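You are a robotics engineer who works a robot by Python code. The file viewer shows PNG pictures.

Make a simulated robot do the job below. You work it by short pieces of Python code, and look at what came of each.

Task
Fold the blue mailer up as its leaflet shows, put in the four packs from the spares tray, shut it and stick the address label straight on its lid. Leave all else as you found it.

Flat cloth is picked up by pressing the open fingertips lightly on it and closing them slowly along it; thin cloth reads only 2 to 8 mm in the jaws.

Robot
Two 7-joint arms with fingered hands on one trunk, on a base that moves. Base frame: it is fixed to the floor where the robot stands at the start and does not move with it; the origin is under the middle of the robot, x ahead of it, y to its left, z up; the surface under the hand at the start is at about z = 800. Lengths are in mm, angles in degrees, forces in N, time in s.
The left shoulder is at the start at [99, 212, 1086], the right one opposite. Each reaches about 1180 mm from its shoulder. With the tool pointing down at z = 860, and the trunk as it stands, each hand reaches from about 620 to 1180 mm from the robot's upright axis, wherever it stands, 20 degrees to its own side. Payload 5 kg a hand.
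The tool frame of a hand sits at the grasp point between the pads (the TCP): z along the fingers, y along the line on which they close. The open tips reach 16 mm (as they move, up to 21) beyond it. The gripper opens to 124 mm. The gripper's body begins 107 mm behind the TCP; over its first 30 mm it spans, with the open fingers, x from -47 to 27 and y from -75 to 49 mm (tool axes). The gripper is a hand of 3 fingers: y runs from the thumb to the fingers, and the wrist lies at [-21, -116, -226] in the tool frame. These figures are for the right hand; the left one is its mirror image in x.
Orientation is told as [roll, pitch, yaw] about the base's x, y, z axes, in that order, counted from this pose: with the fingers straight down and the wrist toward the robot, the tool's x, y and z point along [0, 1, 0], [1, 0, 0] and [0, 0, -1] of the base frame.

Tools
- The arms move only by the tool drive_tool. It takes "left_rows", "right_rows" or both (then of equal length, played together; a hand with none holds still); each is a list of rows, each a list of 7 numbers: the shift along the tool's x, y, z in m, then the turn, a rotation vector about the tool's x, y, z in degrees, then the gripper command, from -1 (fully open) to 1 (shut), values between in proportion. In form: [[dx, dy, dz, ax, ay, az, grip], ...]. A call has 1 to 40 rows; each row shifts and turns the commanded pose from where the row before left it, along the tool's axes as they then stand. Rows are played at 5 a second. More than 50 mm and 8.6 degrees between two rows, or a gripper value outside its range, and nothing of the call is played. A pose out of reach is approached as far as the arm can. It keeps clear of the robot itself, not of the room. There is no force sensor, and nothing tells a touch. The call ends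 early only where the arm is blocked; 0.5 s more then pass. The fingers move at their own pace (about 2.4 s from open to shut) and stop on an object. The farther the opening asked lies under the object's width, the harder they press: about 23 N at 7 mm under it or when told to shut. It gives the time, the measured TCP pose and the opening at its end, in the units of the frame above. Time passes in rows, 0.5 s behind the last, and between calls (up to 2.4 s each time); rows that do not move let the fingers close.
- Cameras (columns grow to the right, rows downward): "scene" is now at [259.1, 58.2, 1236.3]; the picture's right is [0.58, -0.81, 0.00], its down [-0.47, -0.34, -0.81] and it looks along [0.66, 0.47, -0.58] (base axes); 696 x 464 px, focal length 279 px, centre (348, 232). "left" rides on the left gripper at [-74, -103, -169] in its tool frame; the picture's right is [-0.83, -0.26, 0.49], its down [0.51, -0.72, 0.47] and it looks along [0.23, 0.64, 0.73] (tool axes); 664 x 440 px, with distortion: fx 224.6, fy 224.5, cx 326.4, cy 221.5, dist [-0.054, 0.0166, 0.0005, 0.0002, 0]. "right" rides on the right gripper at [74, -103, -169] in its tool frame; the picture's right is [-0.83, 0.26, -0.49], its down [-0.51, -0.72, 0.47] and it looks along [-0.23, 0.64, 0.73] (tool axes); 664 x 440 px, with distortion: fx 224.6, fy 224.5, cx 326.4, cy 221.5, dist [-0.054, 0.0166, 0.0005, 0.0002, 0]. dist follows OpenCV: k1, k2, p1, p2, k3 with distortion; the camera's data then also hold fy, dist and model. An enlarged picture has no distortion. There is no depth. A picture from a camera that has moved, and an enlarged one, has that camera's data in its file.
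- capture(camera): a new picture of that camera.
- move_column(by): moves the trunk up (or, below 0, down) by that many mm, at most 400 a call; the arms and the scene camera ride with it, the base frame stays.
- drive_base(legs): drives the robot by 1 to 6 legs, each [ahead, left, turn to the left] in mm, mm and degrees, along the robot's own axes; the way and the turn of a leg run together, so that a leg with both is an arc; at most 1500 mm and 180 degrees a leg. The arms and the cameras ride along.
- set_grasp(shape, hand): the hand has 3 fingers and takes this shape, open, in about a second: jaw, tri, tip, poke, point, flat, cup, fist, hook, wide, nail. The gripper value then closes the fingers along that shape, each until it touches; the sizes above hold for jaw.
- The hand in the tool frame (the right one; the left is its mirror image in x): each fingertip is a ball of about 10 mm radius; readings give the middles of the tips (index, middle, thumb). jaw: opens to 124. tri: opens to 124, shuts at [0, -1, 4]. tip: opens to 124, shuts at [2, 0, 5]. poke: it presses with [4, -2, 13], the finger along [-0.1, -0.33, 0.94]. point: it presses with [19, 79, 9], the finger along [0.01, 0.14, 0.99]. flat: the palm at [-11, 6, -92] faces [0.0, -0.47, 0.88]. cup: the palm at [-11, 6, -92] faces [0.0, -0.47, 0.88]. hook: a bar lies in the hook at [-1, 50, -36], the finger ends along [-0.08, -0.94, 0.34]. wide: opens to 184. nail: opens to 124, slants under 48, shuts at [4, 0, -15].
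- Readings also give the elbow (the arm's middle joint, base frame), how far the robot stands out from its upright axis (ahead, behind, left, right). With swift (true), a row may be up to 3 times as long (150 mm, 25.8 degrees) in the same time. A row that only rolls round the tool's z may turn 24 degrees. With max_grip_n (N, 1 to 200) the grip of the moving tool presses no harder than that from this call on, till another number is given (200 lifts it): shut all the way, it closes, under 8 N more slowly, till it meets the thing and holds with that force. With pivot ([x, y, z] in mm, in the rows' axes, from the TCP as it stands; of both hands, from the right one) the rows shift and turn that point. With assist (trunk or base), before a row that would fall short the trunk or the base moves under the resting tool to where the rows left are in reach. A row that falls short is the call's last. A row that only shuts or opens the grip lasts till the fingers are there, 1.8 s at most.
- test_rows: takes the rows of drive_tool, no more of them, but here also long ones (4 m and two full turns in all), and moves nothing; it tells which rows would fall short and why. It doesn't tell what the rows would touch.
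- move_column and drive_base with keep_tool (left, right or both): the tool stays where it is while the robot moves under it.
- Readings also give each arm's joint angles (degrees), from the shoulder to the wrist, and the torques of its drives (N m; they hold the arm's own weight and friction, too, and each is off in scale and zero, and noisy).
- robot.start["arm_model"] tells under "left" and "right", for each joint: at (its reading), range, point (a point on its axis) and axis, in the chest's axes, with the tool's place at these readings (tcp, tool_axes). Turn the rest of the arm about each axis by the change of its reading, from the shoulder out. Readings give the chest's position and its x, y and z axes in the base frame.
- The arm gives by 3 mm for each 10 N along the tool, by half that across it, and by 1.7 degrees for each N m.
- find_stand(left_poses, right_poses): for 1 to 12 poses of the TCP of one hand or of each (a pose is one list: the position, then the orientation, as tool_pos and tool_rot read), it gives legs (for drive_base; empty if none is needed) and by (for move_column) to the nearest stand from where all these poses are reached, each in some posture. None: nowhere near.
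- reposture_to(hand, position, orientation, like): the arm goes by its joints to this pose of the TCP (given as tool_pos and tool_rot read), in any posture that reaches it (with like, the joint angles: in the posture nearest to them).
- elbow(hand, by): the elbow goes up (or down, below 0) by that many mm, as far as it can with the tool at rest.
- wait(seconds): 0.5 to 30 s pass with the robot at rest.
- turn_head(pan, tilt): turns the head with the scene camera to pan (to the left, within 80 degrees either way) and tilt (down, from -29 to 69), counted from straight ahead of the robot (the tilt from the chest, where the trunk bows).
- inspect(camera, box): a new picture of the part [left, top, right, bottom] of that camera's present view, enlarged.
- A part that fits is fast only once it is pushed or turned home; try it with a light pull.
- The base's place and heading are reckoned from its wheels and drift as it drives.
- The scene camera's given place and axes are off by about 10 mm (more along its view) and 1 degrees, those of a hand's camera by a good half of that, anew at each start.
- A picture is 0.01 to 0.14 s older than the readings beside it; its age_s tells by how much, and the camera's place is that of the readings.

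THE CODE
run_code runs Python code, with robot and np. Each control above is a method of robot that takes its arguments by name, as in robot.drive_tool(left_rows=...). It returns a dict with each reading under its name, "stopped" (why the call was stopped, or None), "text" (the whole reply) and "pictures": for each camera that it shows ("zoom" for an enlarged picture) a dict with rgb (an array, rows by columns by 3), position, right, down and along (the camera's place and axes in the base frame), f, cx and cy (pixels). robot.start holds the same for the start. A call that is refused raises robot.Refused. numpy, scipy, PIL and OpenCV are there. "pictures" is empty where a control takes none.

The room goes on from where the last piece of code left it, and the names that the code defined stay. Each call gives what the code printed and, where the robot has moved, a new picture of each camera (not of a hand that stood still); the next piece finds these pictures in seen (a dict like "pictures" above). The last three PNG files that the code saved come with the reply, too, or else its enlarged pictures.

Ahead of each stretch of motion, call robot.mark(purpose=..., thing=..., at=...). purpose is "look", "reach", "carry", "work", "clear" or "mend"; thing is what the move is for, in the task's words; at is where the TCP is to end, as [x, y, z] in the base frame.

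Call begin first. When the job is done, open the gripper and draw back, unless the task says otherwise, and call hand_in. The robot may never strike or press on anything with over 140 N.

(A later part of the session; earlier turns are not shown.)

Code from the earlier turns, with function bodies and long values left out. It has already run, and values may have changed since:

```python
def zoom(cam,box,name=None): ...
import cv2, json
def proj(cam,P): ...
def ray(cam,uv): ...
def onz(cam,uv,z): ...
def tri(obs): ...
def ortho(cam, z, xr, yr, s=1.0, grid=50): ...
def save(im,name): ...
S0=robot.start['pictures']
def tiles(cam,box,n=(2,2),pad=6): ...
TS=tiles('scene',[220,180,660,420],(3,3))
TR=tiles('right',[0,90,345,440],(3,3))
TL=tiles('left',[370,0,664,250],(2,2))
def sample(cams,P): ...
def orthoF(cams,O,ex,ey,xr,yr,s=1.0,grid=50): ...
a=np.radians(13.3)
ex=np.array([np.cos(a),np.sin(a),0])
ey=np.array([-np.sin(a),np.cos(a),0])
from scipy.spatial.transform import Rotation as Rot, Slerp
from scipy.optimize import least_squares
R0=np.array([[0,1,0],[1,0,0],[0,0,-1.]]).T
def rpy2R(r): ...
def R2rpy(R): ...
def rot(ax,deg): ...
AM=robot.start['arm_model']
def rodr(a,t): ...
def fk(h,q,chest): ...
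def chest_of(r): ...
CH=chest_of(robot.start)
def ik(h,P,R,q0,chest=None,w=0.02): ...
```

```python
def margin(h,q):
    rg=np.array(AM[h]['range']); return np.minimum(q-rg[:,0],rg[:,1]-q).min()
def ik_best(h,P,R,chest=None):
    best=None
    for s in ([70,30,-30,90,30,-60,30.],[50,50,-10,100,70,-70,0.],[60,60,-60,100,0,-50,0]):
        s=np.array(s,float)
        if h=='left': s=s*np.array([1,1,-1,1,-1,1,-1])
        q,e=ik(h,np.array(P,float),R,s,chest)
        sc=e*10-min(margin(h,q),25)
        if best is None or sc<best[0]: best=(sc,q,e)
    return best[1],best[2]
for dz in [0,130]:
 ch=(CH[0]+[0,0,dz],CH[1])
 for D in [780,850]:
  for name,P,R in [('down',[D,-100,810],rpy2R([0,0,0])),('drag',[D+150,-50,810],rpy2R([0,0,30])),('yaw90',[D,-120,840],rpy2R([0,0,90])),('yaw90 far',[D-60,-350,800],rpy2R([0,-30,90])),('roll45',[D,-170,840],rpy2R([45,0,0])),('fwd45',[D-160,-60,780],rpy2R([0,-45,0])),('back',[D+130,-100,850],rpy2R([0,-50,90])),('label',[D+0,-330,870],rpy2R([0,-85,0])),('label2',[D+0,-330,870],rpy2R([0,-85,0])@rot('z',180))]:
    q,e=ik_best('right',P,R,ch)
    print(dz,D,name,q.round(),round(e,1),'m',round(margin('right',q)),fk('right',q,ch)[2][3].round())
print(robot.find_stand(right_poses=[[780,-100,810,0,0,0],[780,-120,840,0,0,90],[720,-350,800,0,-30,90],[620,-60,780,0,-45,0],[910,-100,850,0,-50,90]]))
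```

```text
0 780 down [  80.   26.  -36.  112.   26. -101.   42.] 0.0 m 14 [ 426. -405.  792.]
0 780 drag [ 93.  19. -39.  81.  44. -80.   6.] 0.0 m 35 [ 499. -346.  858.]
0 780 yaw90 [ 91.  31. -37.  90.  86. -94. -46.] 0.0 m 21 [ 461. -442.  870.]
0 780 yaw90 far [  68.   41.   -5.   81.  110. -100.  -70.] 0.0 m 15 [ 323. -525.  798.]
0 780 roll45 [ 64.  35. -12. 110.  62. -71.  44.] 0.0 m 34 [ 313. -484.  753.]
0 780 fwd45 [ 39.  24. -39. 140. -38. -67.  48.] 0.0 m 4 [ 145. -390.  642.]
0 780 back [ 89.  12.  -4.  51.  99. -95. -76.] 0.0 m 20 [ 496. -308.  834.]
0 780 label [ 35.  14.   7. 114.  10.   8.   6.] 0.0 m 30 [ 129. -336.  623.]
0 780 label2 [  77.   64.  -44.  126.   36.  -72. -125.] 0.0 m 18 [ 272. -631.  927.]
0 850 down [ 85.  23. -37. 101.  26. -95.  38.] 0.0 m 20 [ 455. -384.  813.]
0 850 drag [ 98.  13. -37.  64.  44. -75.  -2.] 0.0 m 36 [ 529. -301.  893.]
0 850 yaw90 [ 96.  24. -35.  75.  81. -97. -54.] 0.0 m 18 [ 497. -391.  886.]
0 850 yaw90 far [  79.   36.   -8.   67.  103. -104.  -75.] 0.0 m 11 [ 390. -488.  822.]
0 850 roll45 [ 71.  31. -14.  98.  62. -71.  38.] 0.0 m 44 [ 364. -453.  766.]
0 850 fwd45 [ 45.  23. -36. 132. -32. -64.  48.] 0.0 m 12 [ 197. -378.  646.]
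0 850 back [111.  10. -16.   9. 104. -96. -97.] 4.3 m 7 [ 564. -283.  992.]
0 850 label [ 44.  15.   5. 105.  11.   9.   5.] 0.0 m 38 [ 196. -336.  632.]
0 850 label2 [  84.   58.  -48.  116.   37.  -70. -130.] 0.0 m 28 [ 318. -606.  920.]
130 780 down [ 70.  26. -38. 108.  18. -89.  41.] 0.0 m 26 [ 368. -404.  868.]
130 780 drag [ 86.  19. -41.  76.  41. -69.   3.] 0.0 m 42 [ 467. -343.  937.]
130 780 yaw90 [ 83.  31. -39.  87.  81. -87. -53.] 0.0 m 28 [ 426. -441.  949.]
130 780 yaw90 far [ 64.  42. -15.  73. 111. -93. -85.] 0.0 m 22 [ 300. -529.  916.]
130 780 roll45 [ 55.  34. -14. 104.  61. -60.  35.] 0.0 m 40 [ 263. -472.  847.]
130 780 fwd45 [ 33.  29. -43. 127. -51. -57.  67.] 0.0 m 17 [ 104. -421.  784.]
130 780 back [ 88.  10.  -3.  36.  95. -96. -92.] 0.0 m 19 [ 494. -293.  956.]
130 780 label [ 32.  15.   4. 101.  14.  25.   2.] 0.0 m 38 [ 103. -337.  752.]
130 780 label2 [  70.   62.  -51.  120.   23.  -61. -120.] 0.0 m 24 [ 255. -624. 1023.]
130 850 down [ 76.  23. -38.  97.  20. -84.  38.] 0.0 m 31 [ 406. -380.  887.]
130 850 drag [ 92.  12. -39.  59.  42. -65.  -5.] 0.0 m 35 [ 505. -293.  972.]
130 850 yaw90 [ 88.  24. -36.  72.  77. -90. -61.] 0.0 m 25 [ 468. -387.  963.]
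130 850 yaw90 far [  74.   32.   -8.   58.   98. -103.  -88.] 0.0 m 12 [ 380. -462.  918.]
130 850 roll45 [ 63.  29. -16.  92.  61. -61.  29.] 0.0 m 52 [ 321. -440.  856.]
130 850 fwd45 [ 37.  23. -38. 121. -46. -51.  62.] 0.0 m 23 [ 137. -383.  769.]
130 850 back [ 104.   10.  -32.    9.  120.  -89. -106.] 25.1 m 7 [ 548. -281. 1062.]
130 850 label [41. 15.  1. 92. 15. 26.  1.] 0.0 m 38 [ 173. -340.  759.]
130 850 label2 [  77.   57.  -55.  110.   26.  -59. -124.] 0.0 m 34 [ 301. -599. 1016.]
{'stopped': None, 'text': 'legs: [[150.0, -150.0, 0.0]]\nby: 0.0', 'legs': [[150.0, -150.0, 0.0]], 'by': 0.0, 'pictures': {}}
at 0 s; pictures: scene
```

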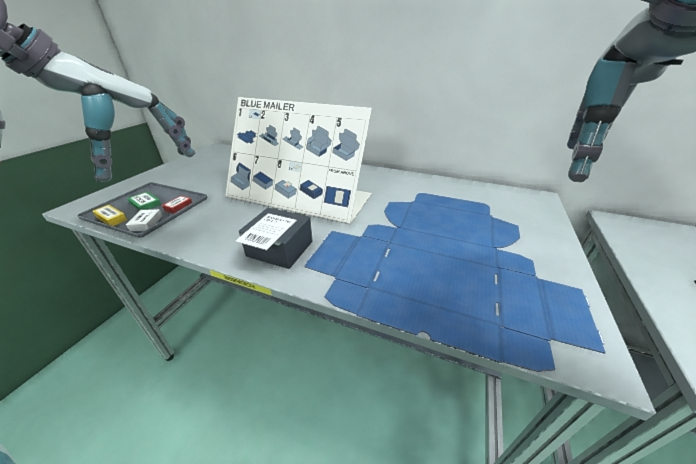

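```python
ZT0s=zoom('scene',[70,165,216,250]); ZT0l=zoom('left',[190,280,340,440]); ZL0s=zoom('scene',[215,195,331,272]); ZL0l=zoom('left',[360,140,510,260])
ZH0s=zoom('scene',[60,90,220,200]); ZH0r=zoom('scene',[540,90,680,190])
robot.mark(purpose="reach", thing="blue mailer", at=[715,165,860])
r=robot.drive_base(legs=[[-120,-40,13.3]]); print(r['text'])
r=robot.move_column(by=100); print(r['text'])
r=robot.turn_head(pan=0,tilt=45); print(r['text'])
ST=r
```

```text
t: 1.9
left_tool_pos: [179.6, 684.9, 1033.2]
left_tool_rot: [0.1, 0.0, 13.2]
left_opening: 123.9
left_shape: jaw
left_fingertips: [[-8.9, 71.7, 4.1], [16.7, 72.3, 4.7], [0.2, -71.2, 2.3]]
left_joint angles: [17.9, 64.8, 66.8, 116.4, 81.1, -104.1, 3.1]
left_joint torques: [10.19, 37.29, 13.58, 3.31, 0.02, 1.05, 0.42]
left_elbow: [-208.9, 604.2, 917.5]
right_tool_pos: [629.3, 143.9, 1077.8]
right_tool_rot: [-0.1, 0.1, 13.2]
right_opening: 123.9
right_shape: jaw
right_fingertips: [[8.4, 70.5, 4.9], [-16.5, 72.6, 4.9], [0.0, -71.8, 1.7]]
right_joint angles: [115.8, 17.6, -48.6, 102.4, 46.4, -115.2, 57.5]
right_joint torques: [60.23, 0.74, 15.97, 2.15, -0.63, 0.69, -0.19]
right_elbow: [504.4, -247.7, 1025.3]
trunk travel left (down, up): [-275.0, 289.0]
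robot x, y, heading: [-118.3, -54.9, 13.2]
stands out: [866.0, 297.0, 758.0, 417.0]
chest position: [-36.1, -33.1, 1098.2]
chest axes: [[0.7858, 0.1838, -0.5905], [-0.2279, 0.9737, -0.0002], [0.575, 0.1347, 0.807]]
head pan, tilt: [35.6, 35.7]
t: 3.7
left_tool_pos: [179.9, 684.2, 1130.7]
left_tool_rot: [0.0, -0.1, 13.2]
left_opening: 123.9
left_shape: jaw
left_fingertips: [[-8.9, 71.7, 4.1], [16.7, 72.3, 4.7], [0.2, -71.2, 2.3]]
left_joint angles: [23.6, 64.5, 59.1, 115.0, 78.1, -107.4, 2.8]
left_joint torques: [12.92, 38.24, 13.77, 4.62, 0.16, 1.13, 0.32]
left_elbow: [-189.6, 607.0, 999.6]
right_tool_pos: [627.8, 145.0, 1177.9]
right_tool_rot: [-0.1, 0.1, 13.2]
right_opening: 123.9
right_shape: jaw
right_fingertips: [[8.4, 70.5, 4.9], [-16.5, 72.6, 4.9], [0.0, -71.8, 1.7]]
right_joint angles: [110.6, 16.1, -46.9, 99.5, 44.2, -115.1, 54.5]
right_joint torques: [61.78, 1.3, 15.07, 4.95, -0.6, 0.9, -0.24]
right_elbow: [489.3, -239.4, 1118.7]
trunk travel left (down, up): [-375.0, 189.0]
robot x, y, heading: [-118.4, -55.0, 13.2]
stands out: [866.0, 278.0, 757.0, 406.0]
chest position: [-53.0, -37.1, 1189.9]
chest axes: [[0.8319, 0.1946, -0.5197], [-0.2279, 0.9737, -0.0002], [0.506, 0.1186, 0.8544]]
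head pan, tilt: [35.6, 35.7]
t: 5.1
left_tool_pos: [179.0, 684.3, 1132.5]
left_tool_rot: [-0.1, -0.2, 13.2]
left_opening: 123.9
left_shape: jaw
left_fingertips: [[-8.9, 71.7, 4.1], [16.7, 72.3, 4.7], [0.2, -71.2, 2.3]]
left_joint angles: [23.6, 64.5, 59.2, 115.0, 78.1, -107.4, 2.8]
left_joint torques: [13.17, 37.8, 13.11, 3.65, 0.13, 1.14, 0.34]
left_elbow: [-192.0, 605.4, 999.1]
right_tool_pos: [627.5, 144.5, 1178.2]
right_tool_rot: [-0.1, 0.0, 13.2]
right_opening: 123.9
right_shape: jaw
right_fingertips: [[8.4, 70.5, 4.9], [-16.5, 72.6, 4.9], [0.0, -71.8, 1.7]]
right_joint angles: [110.6, 16.1, -46.9, 99.6, 44.2, -115.1, 54.5]
right_joint torques: [63.59, -0.17, 14.34, 4.43, -0.88, 0.88, -0.23]
right_elbow: [489.3, -239.4, 1118.7]
trunk travel left (down, up): [-375.0, 189.0]
robot x, y, heading: [-118.4, -55.0, 13.2]
stands out: [865.0, 279.0, 757.0, 406.0]
chest position: [-53.3, -37.4, 1189.9]
chest axes: [[0.8321, 0.1948, -0.5194], [-0.2279, 0.9737, 0.0], [0.5057, 0.1184, 0.8546]]
head pan, tilt: [0.1, 45.1]
at 5 s; pictures: scene, right, left, 044_zoom.png, 045_zoom.png, 046_zoom.png
```

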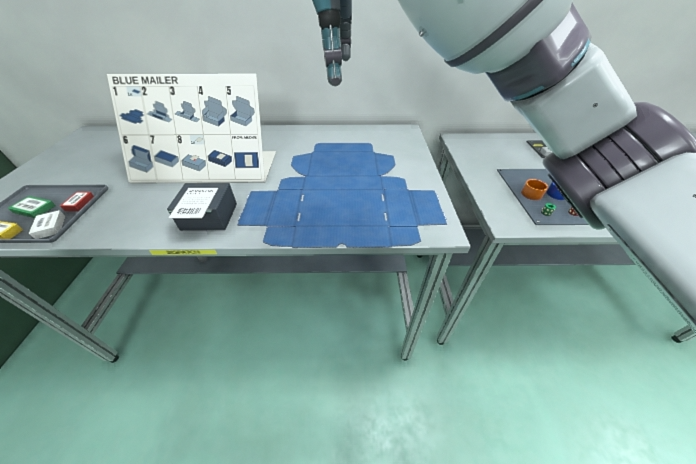

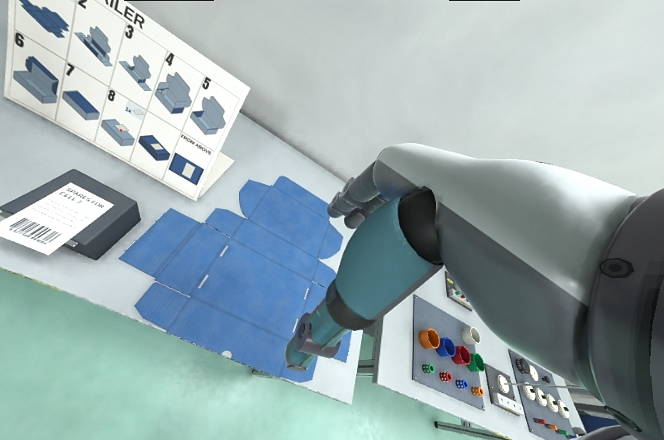

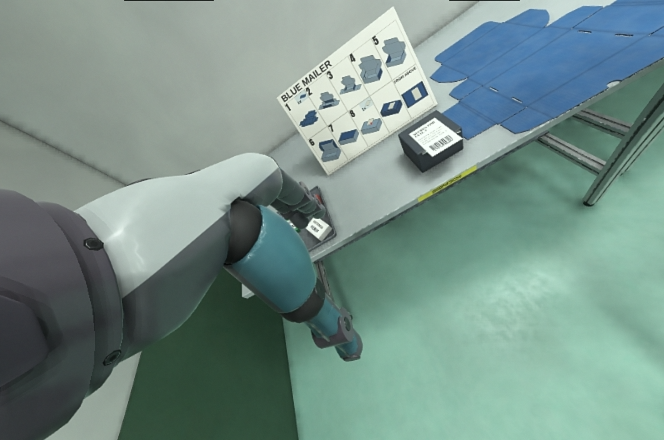

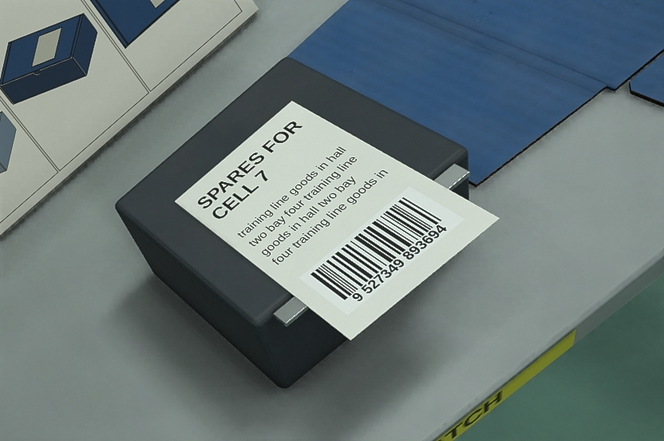

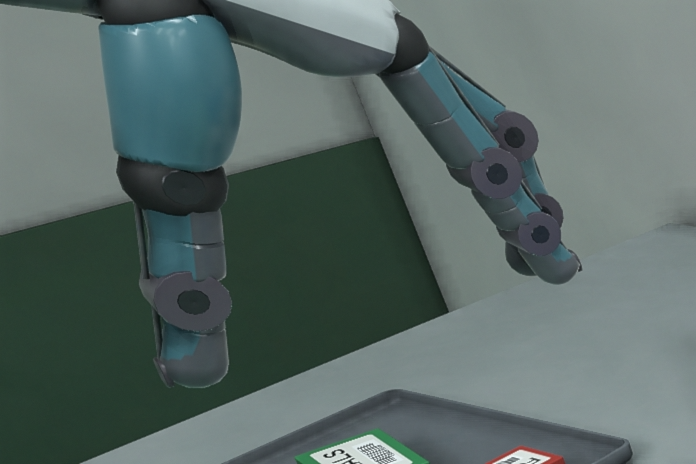

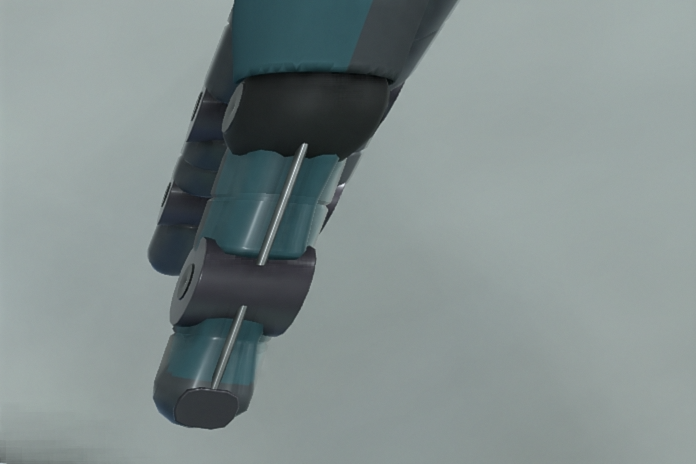

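```python
TS1=tiles('scene',[225,135,475,260],(3,2)); TR1=tiles('right',[110,165,370,410],(3,3)); TL1=tiles('left',[420,0,664,145],(2,2))
ZH1s=zoom('scene',[280,0,410,100]); ZL1s=zoom('scene',[150,165,266,245]); ZL1r=zoom('right',[0,160,150,270]); ZT1s=zoom('scene',[0,170,120,255])
def blueness(im):
    f=im.astype(np.float32); s=f.sum(-1)+30
    return np.clip(((f[...,2]-f[...,0])/s-0.04)/0.2,0,1)
# top-face landmarks (X,Y) for the +Y half, mirrored
LM=[(302.4,111.8),(274,175.6),(151,116),(132,195.3),(79,196),(71,274),(-75,274),(-83,196),(-136,195.3),(57,118),(24.5,118),(-27,118),(-60,118),(360,100)]
LM=LM+[(x,-y) for x,y in LM]
O0=np.array([712,168,803.]); 
def patch(cams,O,ex,ey,c,half,s=3):
    g=np.arange(-half*s,half*s+1)/s
    X,Y=np.meshgrid(c[0]+g,c[1]+g,indexing='ij')
    P=O+X[...,None]*ex+Y[...,None]*ey
    # best single tile
    best=None
    for cam in cams:
        uv=proj(cam,P).astype(np.float32); H,W=cam['rgb'].shape[:2]
        m=np.minimum(np.minimum(uv[...,0],W-1-uv[...,0]),np.minimum(uv[...,1],H-1-uv[...,1])).min()
        if best is None or m>best[0]: best=(m,cam,uv)
    if best[0]<0: return None,None
    return cv2.remap(np.ascontiguousarray(best[1]['rgb']),best[2][...,0]-0.5,best[2][...,1]-0.5,cv2.INTER_CUBIC),best[1]
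for nm,T in [('a',TS1),('b',TR1),('c',TL1)]:
    save(orthoF(T,O0,ex,ey,(-200,420),(-340,340),1.7),nm+'.png')
```

```text
at 5 s; pictures: a.png, b.png, c.png
```

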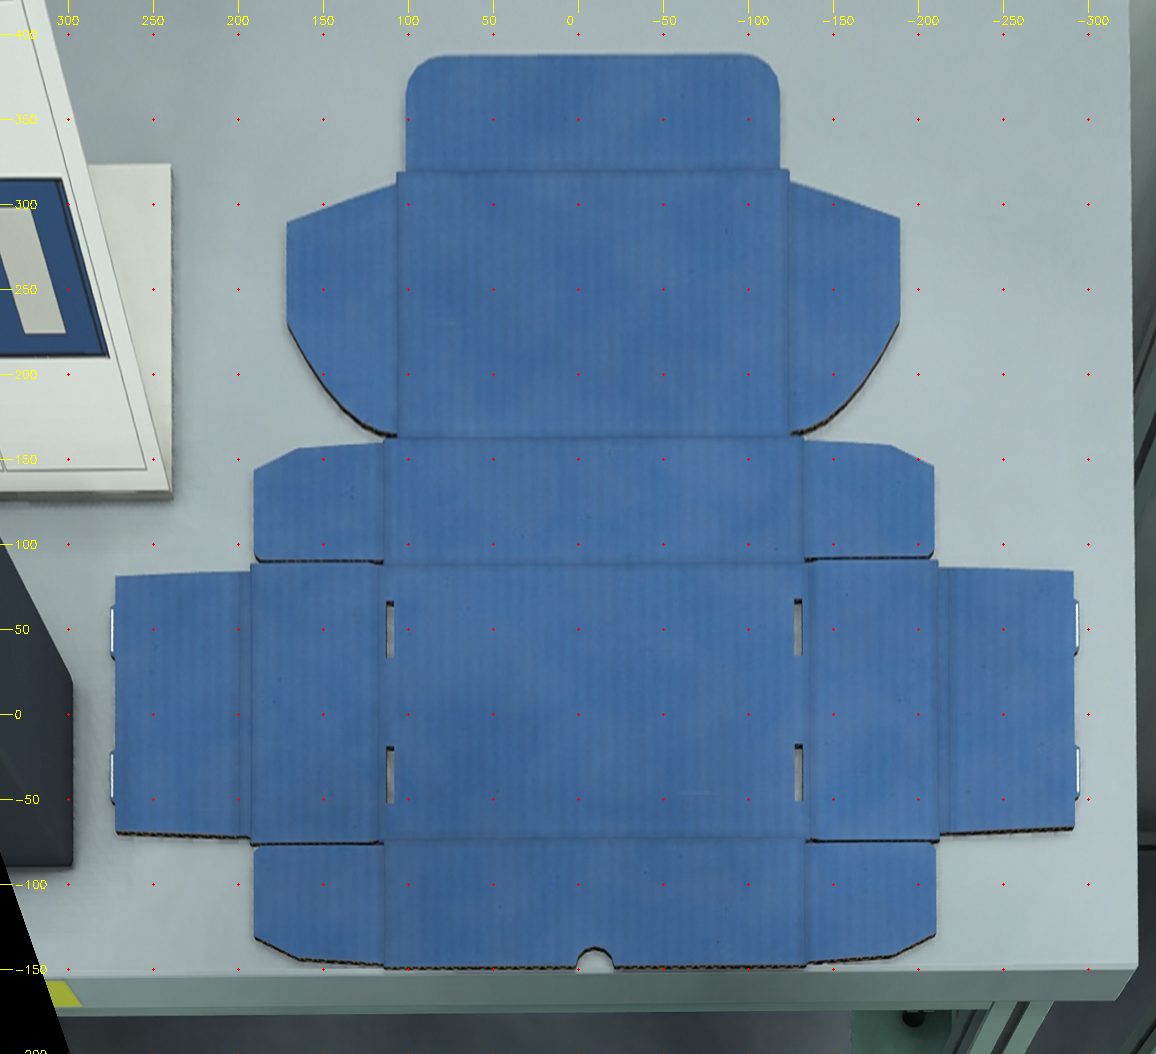

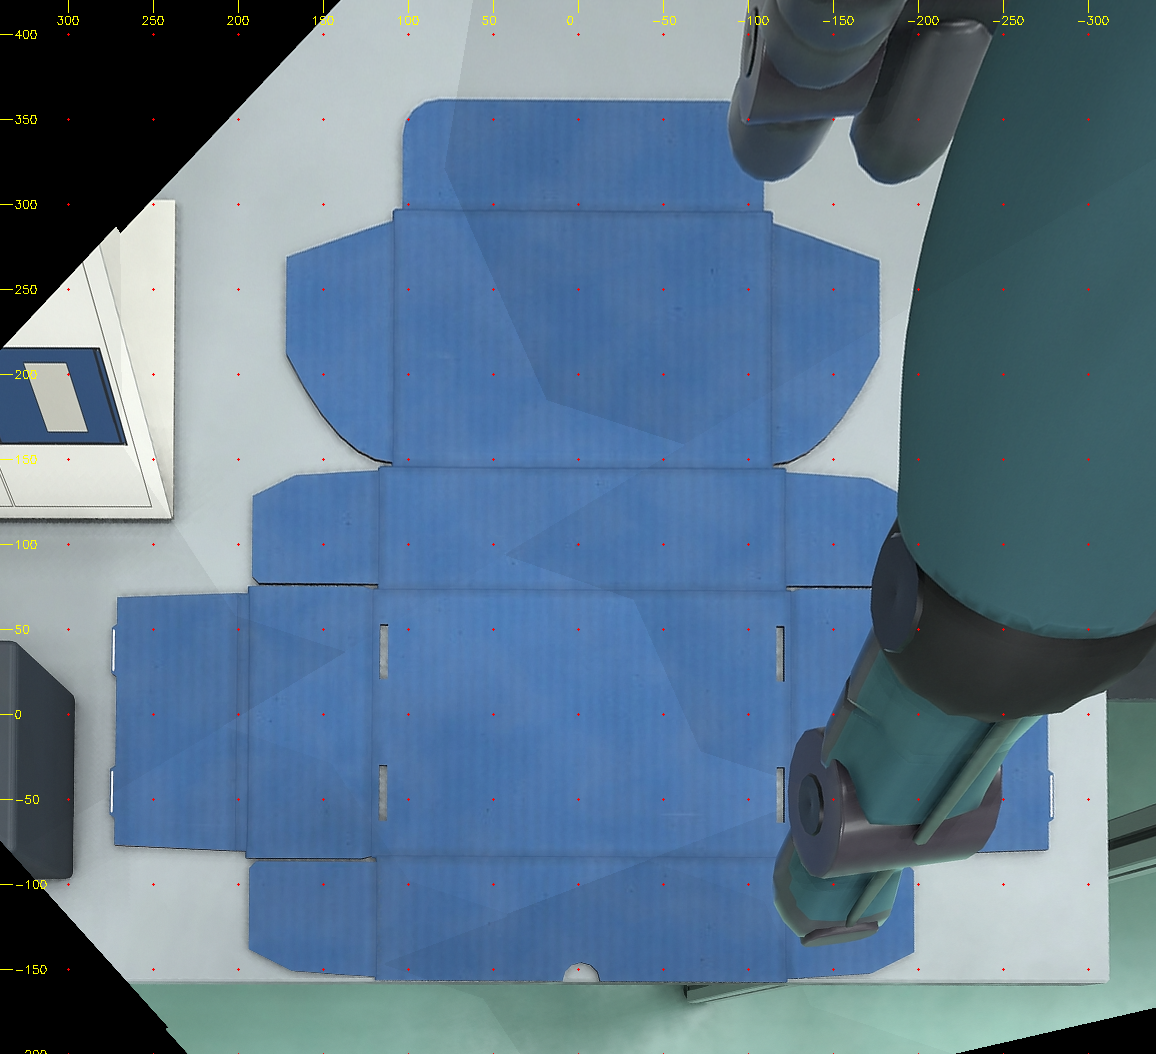

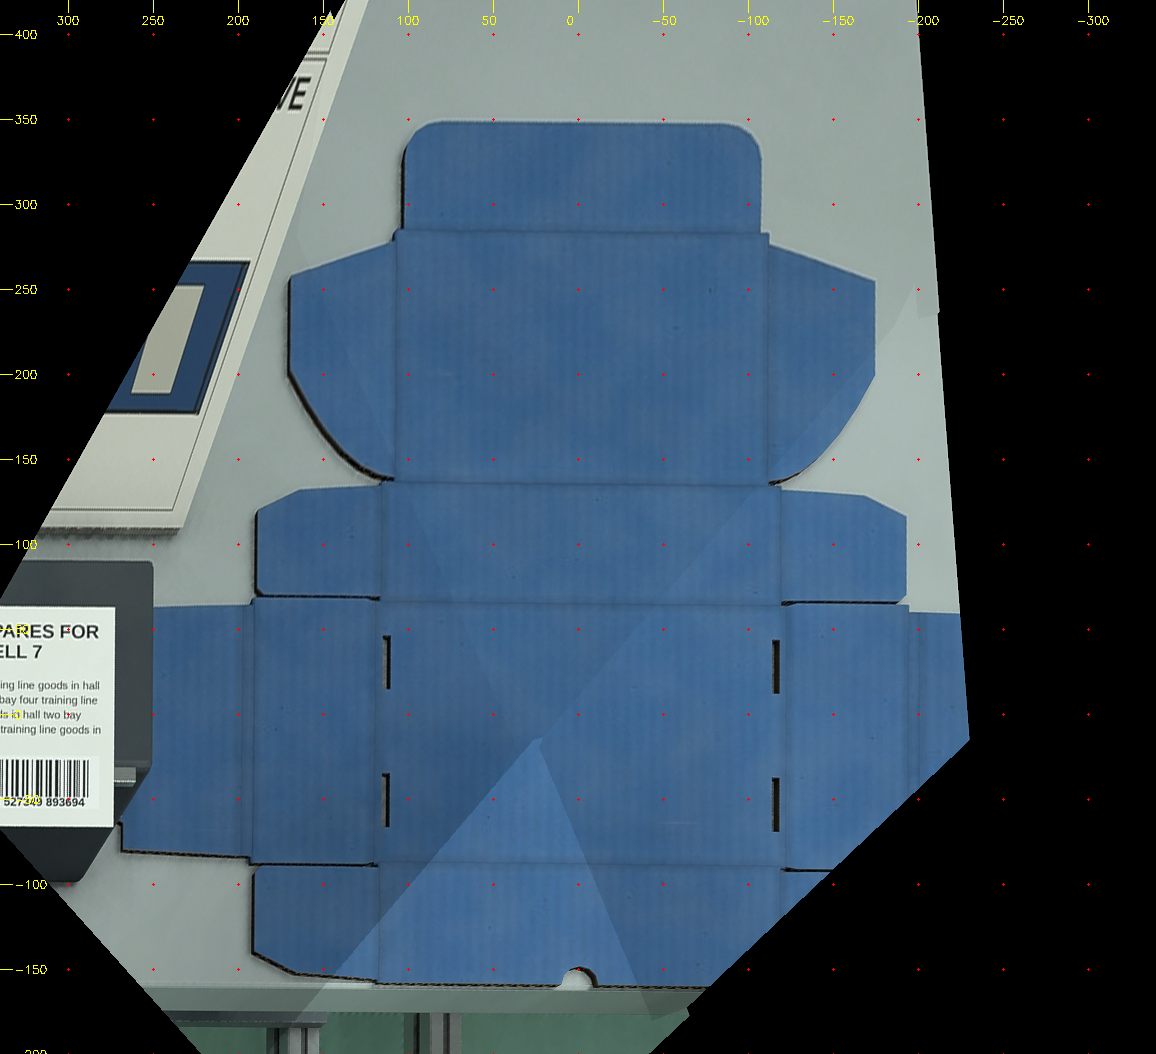

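```python
def px2XY(p): p=np.array(p,float); return np.stack([420-p[...,1]/1.7,340-p[...,0]/1.7],-1)
ref6=[(390,629),(798,627),(390,774),(799,772),(397,172),(789,170)]
views={'S1':(TS1,'scene',1,ref6),
 'S0':(TS,'scene',0,[(398,629),(808,625),(399,775),(809,771),(404,167),(798,162)]),
 'R0':(TR,'right',0,[(377,645),(776,646),(376,788),(776,789),(389,199),(769,202)]),
 'L0':(TL,'left',0,[(390,646),(782,649),(390,784),(782,788),(399,210),(774,212)]),
 'R1':(TR1,'right',1,[(384,652),(780,654),(383,793),(780,795),(393,210),(772,212)]),
 'L1':(TL1,'left',1,[(386,662),(776,666),(385,800),(775,804),(396,231),(769,233)])}
FE=px2XY([(397,172),(789,170),(287,222),(900,218),(384,439),(804,437),(254,469),(934,466),(115,576),(1073,571),(116,831),(1074,827),(254,937),(936,934),(390,629),(798,627),(390,774),(799,772),(415,64),(772,62),(251,564),(938,560),(251,840),(939,838),(595,947)])
def patchH(cams,H,c,half,s=4):
    g=np.arange(-half*s,half*s+1)/s
    X,Y=np.meshgrid(c[0]+g,c[1]+g,indexing='ij')
    Q=cv2.perspectiveTransform(np.stack([X,Y],-1),H)
    P=O0+Q[...,:1]*ex+Q[...,1:]*ey
    best=None
    for cam in cams:
        uv=proj(cam,P).astype(np.float32); Hh,W=cam['rgb'].shape[:2]
        m=np.minimum(np.minimum(uv[...,0],W-1-uv[...,0]),np.minimum(uv[...,1],Hh-1-uv[...,1])).min()
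        if best is None or m>best[0]: best=(m,cam,uv)
    if best[0]<-3: return None,None
    return blueness(cv2.remap(np.ascontiguousarray(best[1]['rgb']),best[2][...,0]-0.5,best[2][...,1]-0.5,cv2.INTER_CUBIC,borderMode=cv2.BORDER_REPLICATE)),best[1]
OBS=[]
for nm,(T,camn,stand,pp) in views.items():
    H,_=cv2.findHomography(px2XY(ref6),px2XY(pp)); n=0
    for i,c in enumerate(FE):
        hf=19 if 14<=i<18 else 12
        t,_=patchH(TS1,np.eye(3),c,hf)
        if t is None:
            t=blueness(sample(TS1,O0+(c[0]+np.arange(-hf*4,hf*4+1)/4)[:,None,None]*ex+(c[1]+np.arange(-hf*4,hf*4+1)/4)[None,:,None]*ey))
        g=np.arange(-(hf+3)*4,(hf+3)*4+1)/4
        X,Y=np.meshgrid(c[0]+g,c[1]+g,indexing='ij'); Q=cv2.perspectiveTransform(np.stack([X,Y],-1),H)
        p=blueness(sample(T,O0+Q[...,:1]*ex+Q[...,1:]*ey))
        m=cv2.matchTemplate(p,t,cv2.TM_CCOEFF_NORMED); k=np.unravel_index(m.argmax(),m.shape)
        if m.max()>0.9 and 0<k[0]<24 and 0<k[1]<24:
            q=cv2.perspectiveTransform((c+(np.array(k)-12)/4)[None,None],H)[0,0]
            P=O0+q[0]*ex+q[1]*ey; cam=T[0]; d=P-cam['position']
            OBS.append((nm,camn,stand,i,np.array([d@cam['right'],d@cam['down']])/(d@cam['along']),cam)); n+=1
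    print(nm,n)
CAL={'scene':np.zeros(6),'left':np.zeros(6),'right':np.zeros(6)}
def corr(cam,e):
    Rc=np.stack([cam['right'],cam['down'],cam['along']],1)
    U,_,Vt=np.linalg.svd(Rc); Rc=U@Vt
    c=dict(cam); c['position']=cam['position']+Rc@e[:3]; Rn=Rc@Rot.from_rotvec(np.radians(e[3:])).as_matrix()
    c['right'],c['down'],c['along']=Rn.T
    return c
def nproj(c,P):
    d=P-c['position']; return np.array([d@c['right'],d@c['down']])/(d@c['along'])
SIG={'scene':np.array([6,6,10,.7,.7,.7]),'left':np.array([4,4,6,.4,.4,.4]),'right':np.array([4,4,6,.4,.4,.4])}
vn=list(views)
def unpack(x):
    return {'scene':x[0:6],'left':x[6:12],'right':x[12:18]},x[18],x[19:22],x[22:58].reshape(6,6),x[58:].reshape(-1,2)
def fun(x):
    E,z,dr,jit,L=unpack(x); res=[]
    cc={nm:corr(views[nm][0][0],E[views[nm][1]]+jit[vn.index(nm)]) for nm in vn}
    for nm,camn,stand,i,uv,cam in OBS:
        q=L[i]
        if stand==0: q=rot('z',dr[2])[:2,:2]@q+dr[:2]
        P=O0+q[0]*ex+q[1]*ey; P[2]=z
        res+=list((nproj(cc[nm],P)-uv)/0.0005)
    for k in E: res+=list(E[k]/SIG[k])
    res+=[(z-803)/10]+list(dr/[4,4,.3])+list((jit/[.5,.5,.5,.05,.05,.05]).ravel())
    # symmetry / rectangularity
    mids=(L[0:24:2]+L[1:24:2])/2; dv=L[0:24:2]-L[1:24:2]; u=dv.sum(0); u/=np.linalg.norm(u); n=np.array([u[1],-u[0]])
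    res+=list((dv@n)/0.5)+list((mids@u-(mids@u).mean())/0.4)
    res+=[((L[8]-L[10])@u)/0.3,((L[9]-L[11])@u)/0.3,((L[6]-L[12])@u)/0.3,((L[7]-L[13])@u)/0.3]
    return np.array(res)
x0=np.r_[np.zeros(18),803,np.zeros(3+36),FE.ravel()]
s=least_squares(fun,x0,loss='soft_l1'); E,z,dr,jit,L=unpack(s.x)
C=np.linalg.inv(s.jac.T@s.jac); sd=np.sqrt(np.diag(C))
np.set_printoptions(suppress=True,precision=2,linewidth=160)
print(E,z,dr); print(sd[:22]); print(np.sqrt((s.fun[:2*len(OBS)]**2).mean())); print(L)
```

```text
S1 25
S0 25
R0 20
L0 20
R1 19
L1 20
{'scene': array([-4.91,  4.44, 17.21,  0.31,  0.2 ,  0.42]), 'left': array([ -0.6 ,   0.42, -11.92,   0.1 ,  -0.69,  -0.34]), 'right': array([3.08, 4.79, 0.56, 0.76, 0.54, 0.18])} 806.7107383134601 [0.91 1.36 0.11]
[1.77 3.04 2.95 0.05 0.21 0.18 2.54 2.76 3.9  0.15 0.14 0.21 3.03 2.85 3.21 0.15 0.14 0.2  4.32 0.88 0.93 0.05]
1.2220989704466851
[[ 306.55  102.88]
 [ 304.88 -121.58]
 [ 277.88  165.9 ]
 [ 276.15 -184.73]
 [ 152.2   111.35]
 [ 150.64 -128.87]
 [ 135.71  185.4 ]
 [ 133.32 -202.86]
 [  75.13  265.02]
 [  72.11 -281.29]
 [ -71.67  265.15]
 [ -74.76 -280.45]
 [-132.94  186.78]
 [-135.12 -201.39]
 [  42.88  108.41]
 [  41.74 -124.45]
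 [ -40.28  108.75]
 [ -41.34 -124.33]
 [ 368.08   92.03]
 [ 366.85 -112.45]
 [  81.79  187.61]
 [  79.54 -204.52]
 [ -77.52  188.5 ]
 [ -80.12 -203.54]
 [-140.6    -7.51]]
at 5 s; pictures: none, as the robot has not moved
```

```python
CAL=E
def pose_of(r,h): return np.array(r[h+'_tool_pos']), rpy2R(r[h+'_tool_rot'])
def tips_of(r,h):
    p,R=pose_of(r,h); return p+np.array(r[h+'_fingertips'])@R.T
def draw_ball(im,cam,P,rad=10,col=(255,0,0),sc=1):
    d=P-cam['position']; d/=np.linalg.norm(d); a=np.cross(d,[0,0.1,1]); a/=np.linalg.norm(a); b=np.cross(d,a)
    t=np.linspace(0,2*np.pi,40)[:,None]
    uv=proj(cam,P+rad*(np.cos(t)*a+np.sin(t)*b))*sc-0.5
    if np.abs(uv).max()<5000: cv2.polylines(im,[np.int32(uv*16)],True,col,1,cv2.LINE_AA,4)
ZRr=zoom('right',[270,170,400,390]); ZLl=zoom('left',[260,170,390,390])
ims=[]
for z_,cn,r_,h in [(ZH0s,'scene',robot.start,'left'),(ZH0r,'scene',robot.start,'right'),(ZH1s,'scene',ST,'right'),(ZRr,'right',ST,'right'),(ZLl,'left',ST,'left')]:
    im=z_['rgb'].copy()
    for P in tips_of(r_,h):
        draw_ball(im,corr(z_,CAL[cn]),P); draw_ball(im,z_,P,col=(255,255,0))
    ims.append(im)
save(np.hstack([ims[0],ims[1]]),'a.png'); save(ims[2],'b.png'); save(np.hstack(ims[3:]),'c.png')
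```

```text
at 5 s; pictures: a.png, b.png, c.png
```

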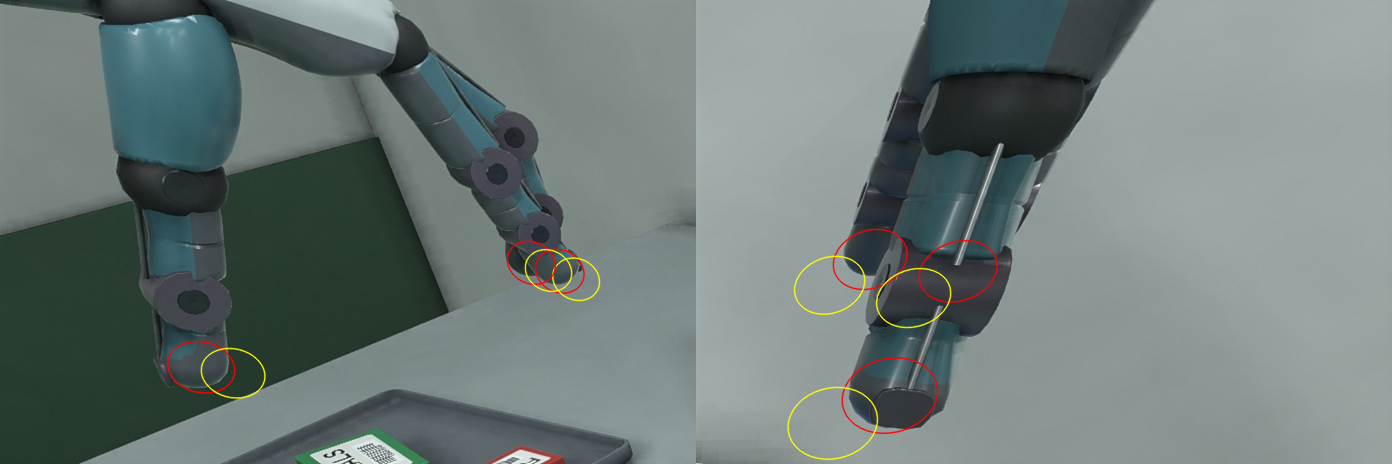

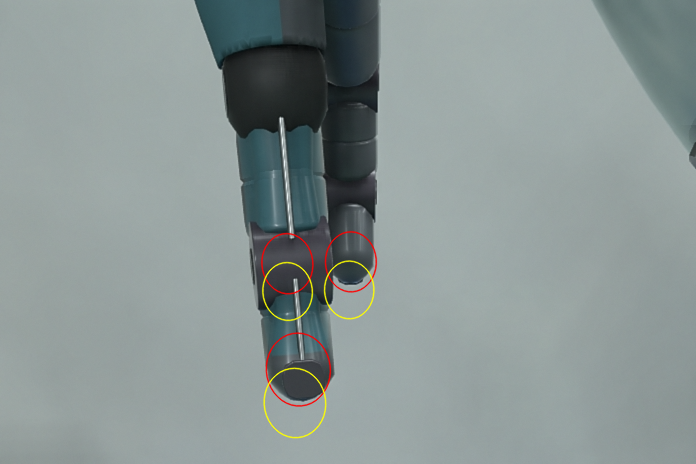

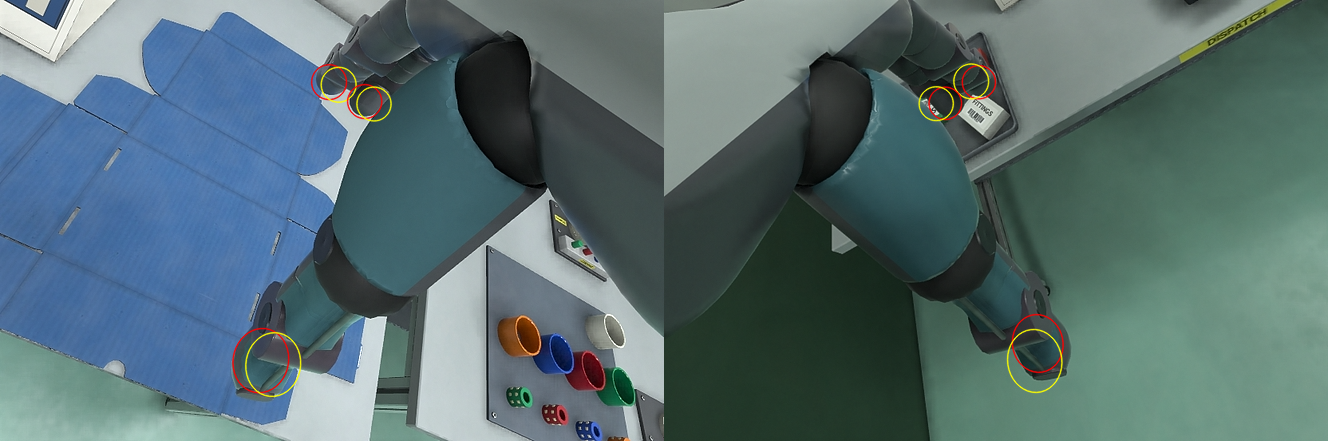

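```python
FT=[(ZH0s,'scene',tips_of(robot.start,'left')[2],(197,363),1.0),(ZH0r,'scene',tips_of(robot.start,'right')[2],(196,396),1.0),(ZH1s,'scene',tips_of(ST,'right')[2],(298,369),1.0),
 (ZRr,'right',tips_of(ST,'right')[2],(263,362),1.0),(ZLl,'left',tips_of(ST,'left')[2],(378,346),1.0),
 (ZRr,'right',tips_of(ST,'right')[0],(335,80),2.0),(ZRr,'right',tips_of(ST,'right')[1],(367,100),2.0),(ZLl,'left',tips_of(ST,'left')[0],(305,78),2.5)]
def fun2(x):
    res=list(fun(x)); E=unpack(x)[0]
    for cam,cn,P,uv,sg in FT:
        c=corr(cam,E[cn]); d=ray(c,uv); e=(P-c['position']); e=e-d*(e@d); res+=list(e/sg)
    return np.array(res)
s=least_squares(fun2,s.x,loss='soft_l1'); E,z,dr,jit,L=unpack(s.x); CAL=E
C=np.linalg.inv(s.jac.T@s.jac); sd=np.sqrt(np.diag(C))
print(E,z,dr); print(sd[:22]); print(s.fun[-24:])
dv=(L[0:24:2]-L[1:24:2]); u=dv.sum(0); u/=np.linalg.norm(u); n=np.array([u[1],-u[0]])
c=L[14:18].mean(0); ang=13.3+np.degrees(np.arctan2(n[1],n[0])); Ob=O0+c[0]*ex+c[1]*ey; Ob[2]=0
print(ang,Ob); print(np.stack([(L-c)@n,(L-c)@u],1))
# working frame W: origin under the blank's base centre, X toward the lid
RW=rot('z',ang); OW=Ob.copy()
def W2B(P): return np.asarray(P,float)@RW.T+OW
def B2W(P): return (np.asarray(P,float)-OW)@RW
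def camW(cam,cn):
    c=corr(cam,CAL[cn]); c['position']=B2W(c['position'])
    for k in ['right','down','along']: c[k]=RW.T@c[k]
    return c
ZB=z
save(orthoF([camW(t,'right') for t in TR1],[0,0,ZB],[1,0,0],[0,1,0],(-170,120),(-20,340),3.3,10),'a.png')
save(orthoF([camW(t,'right') for t in TR1],[0,0,ZB],[1,0,0],[0,1,0],(100,390),(-20,340),3.3,10),'b.png')
print(B2W([-118.4,-55,0]))
```

```text
{'scene': array([-5.34,  4.87, 18.56,  0.31,  0.24,  0.44]), 'left': array([-1.07,  0.75, -9.99,  0.12, -0.66, -0.29]), 'right': array([2.18, 4.64, 1.9 , 0.73, 0.56, 0.21])} 805.1692354466034 [0.93 1.47 0.1 ]
[1.01 0.8  0.83 0.05 0.09 0.07 1.09 0.97 1.2  0.09 0.08 0.11 0.71 0.76 1.   0.08 0.08 0.08 1.45 0.64 0.68 0.05]
[-0.11 -0.32 -1.03  0.26  0.05  0.76  0.25 -0.11  0.73  0.05 -0.03  0.02  0.48  0.93  0.48 -0.83  0.54 -0.97 -0.34 -0.15 -0.34 -0.74 -1.75 -1.81]
12.926939945800962 [715.33 160.86   0.  ]
[[ 305.27  112.6 ]
 [ 304.9  -111.97]
 [ 276.23  175.48]
 [ 276.53 -175.32]
 [ 150.82  120.19]
 [ 150.66 -120.15]
 [ 133.89  194.18]
 [ 133.75 -194.29]
 [  72.83  273.48]
 [  72.98 -273.12]
 [ -74.02  272.77]
 [ -73.97 -273.12]
 [-134.87  194.02]
 [-134.81 -194.38]
 [  41.48  116.62]
 [  41.68 -116.36]
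 [ -41.73  116.48]
 [ -41.43 -116.73]
 [ 366.88  102.1 ]
 [ 366.84 -102.47]
 [  79.94  196.08]
 [  79.96 -196.26]
 [ -79.43  196.06]
 [ -79.78 -196.2 ]
 [-141.41   -0.42]]
[-860.89  -23.87    0.  ]
at 5 s; pictures: a.png, b.png
```

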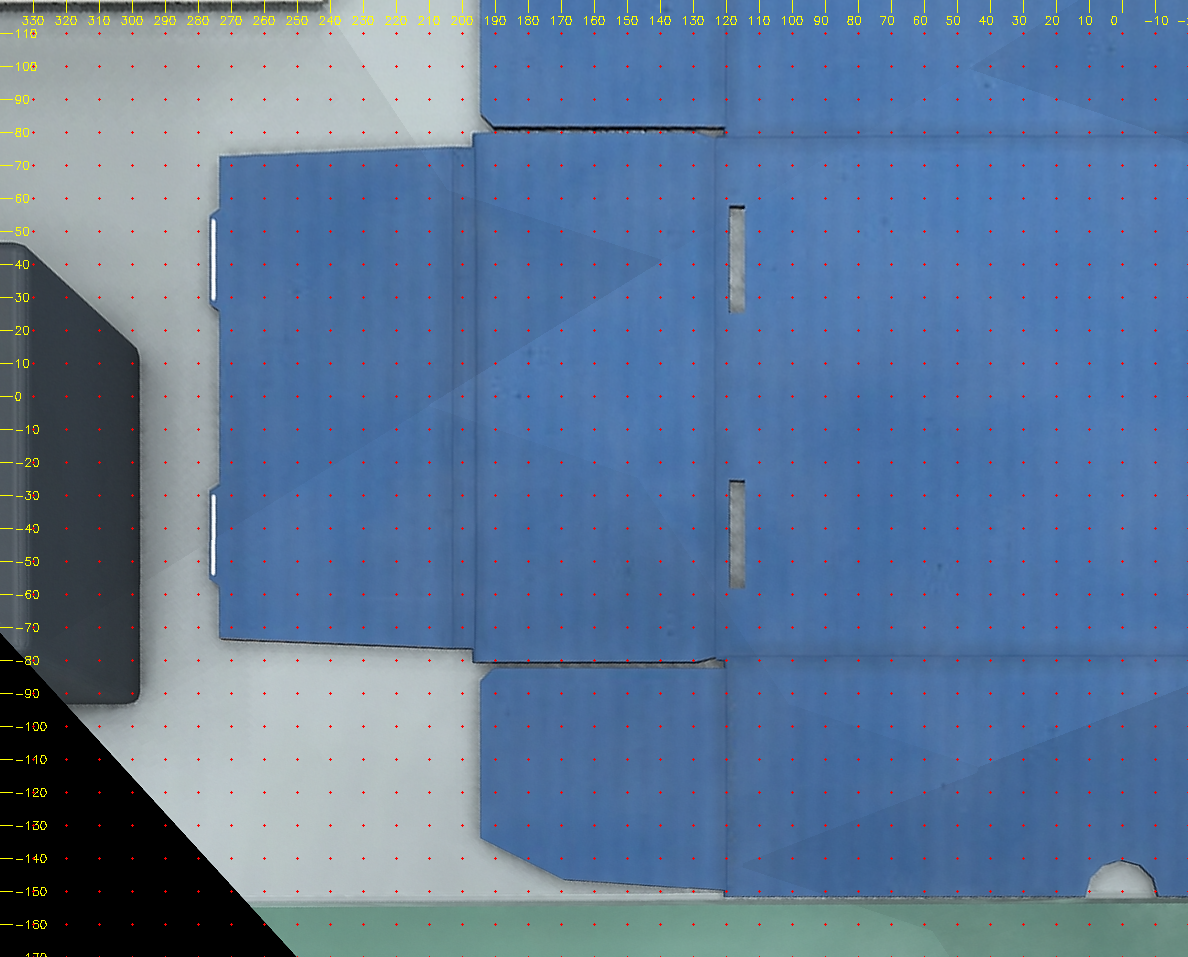

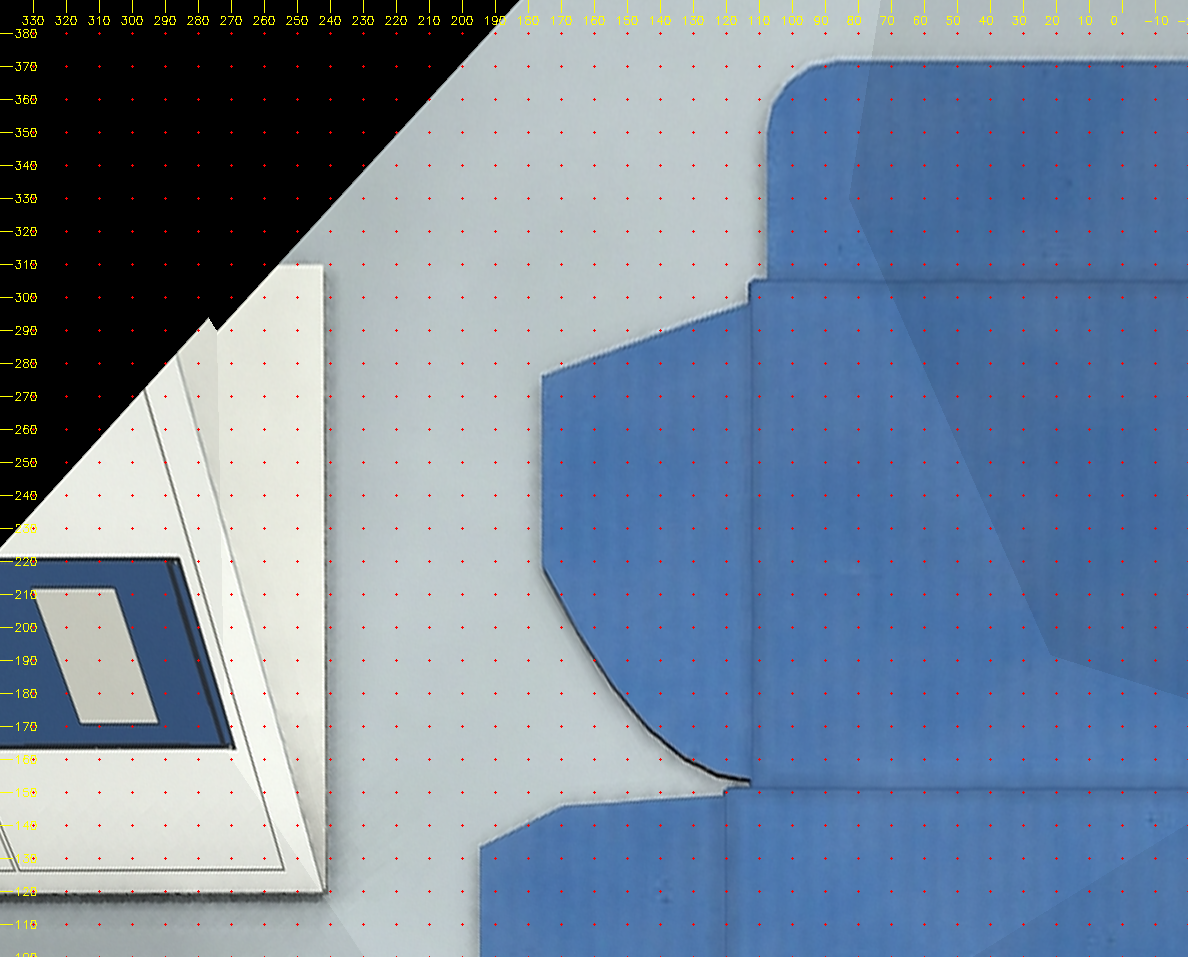

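```python
p,R=pose_of(robot.start,'left')
cs=[corr(ZH0s,CAL['scene'])]
im1=orthoF([corr(S0['scene'],CAL['scene'])],p,-R[:,2],-R[:,1],(-30,280),(-110,200),2.5,20)
im2=orthoF(cs,p,-R[:,2],-R[:,1],(-30,280),(-110,200),2.5,20)
save(np.hstack([im1,im2]),'a.png')
# table edges / neighbour table
c=[camW(seen['scene'],'scene')]
save(orthoF(c,[0,0,802],[1,0,0],[0,1,0],(-250,650),(-700,1100),0.7,100),'b.png')
c=[camW(seen['right'],'right')]
save(orthoF(c,[0,0,802],[1,0,0],[0,1,0],(-250,650),(-700,600),0.8,100),'c.png')
```

```text
at 5 s; pictures: a.png, b.png, c.png
```

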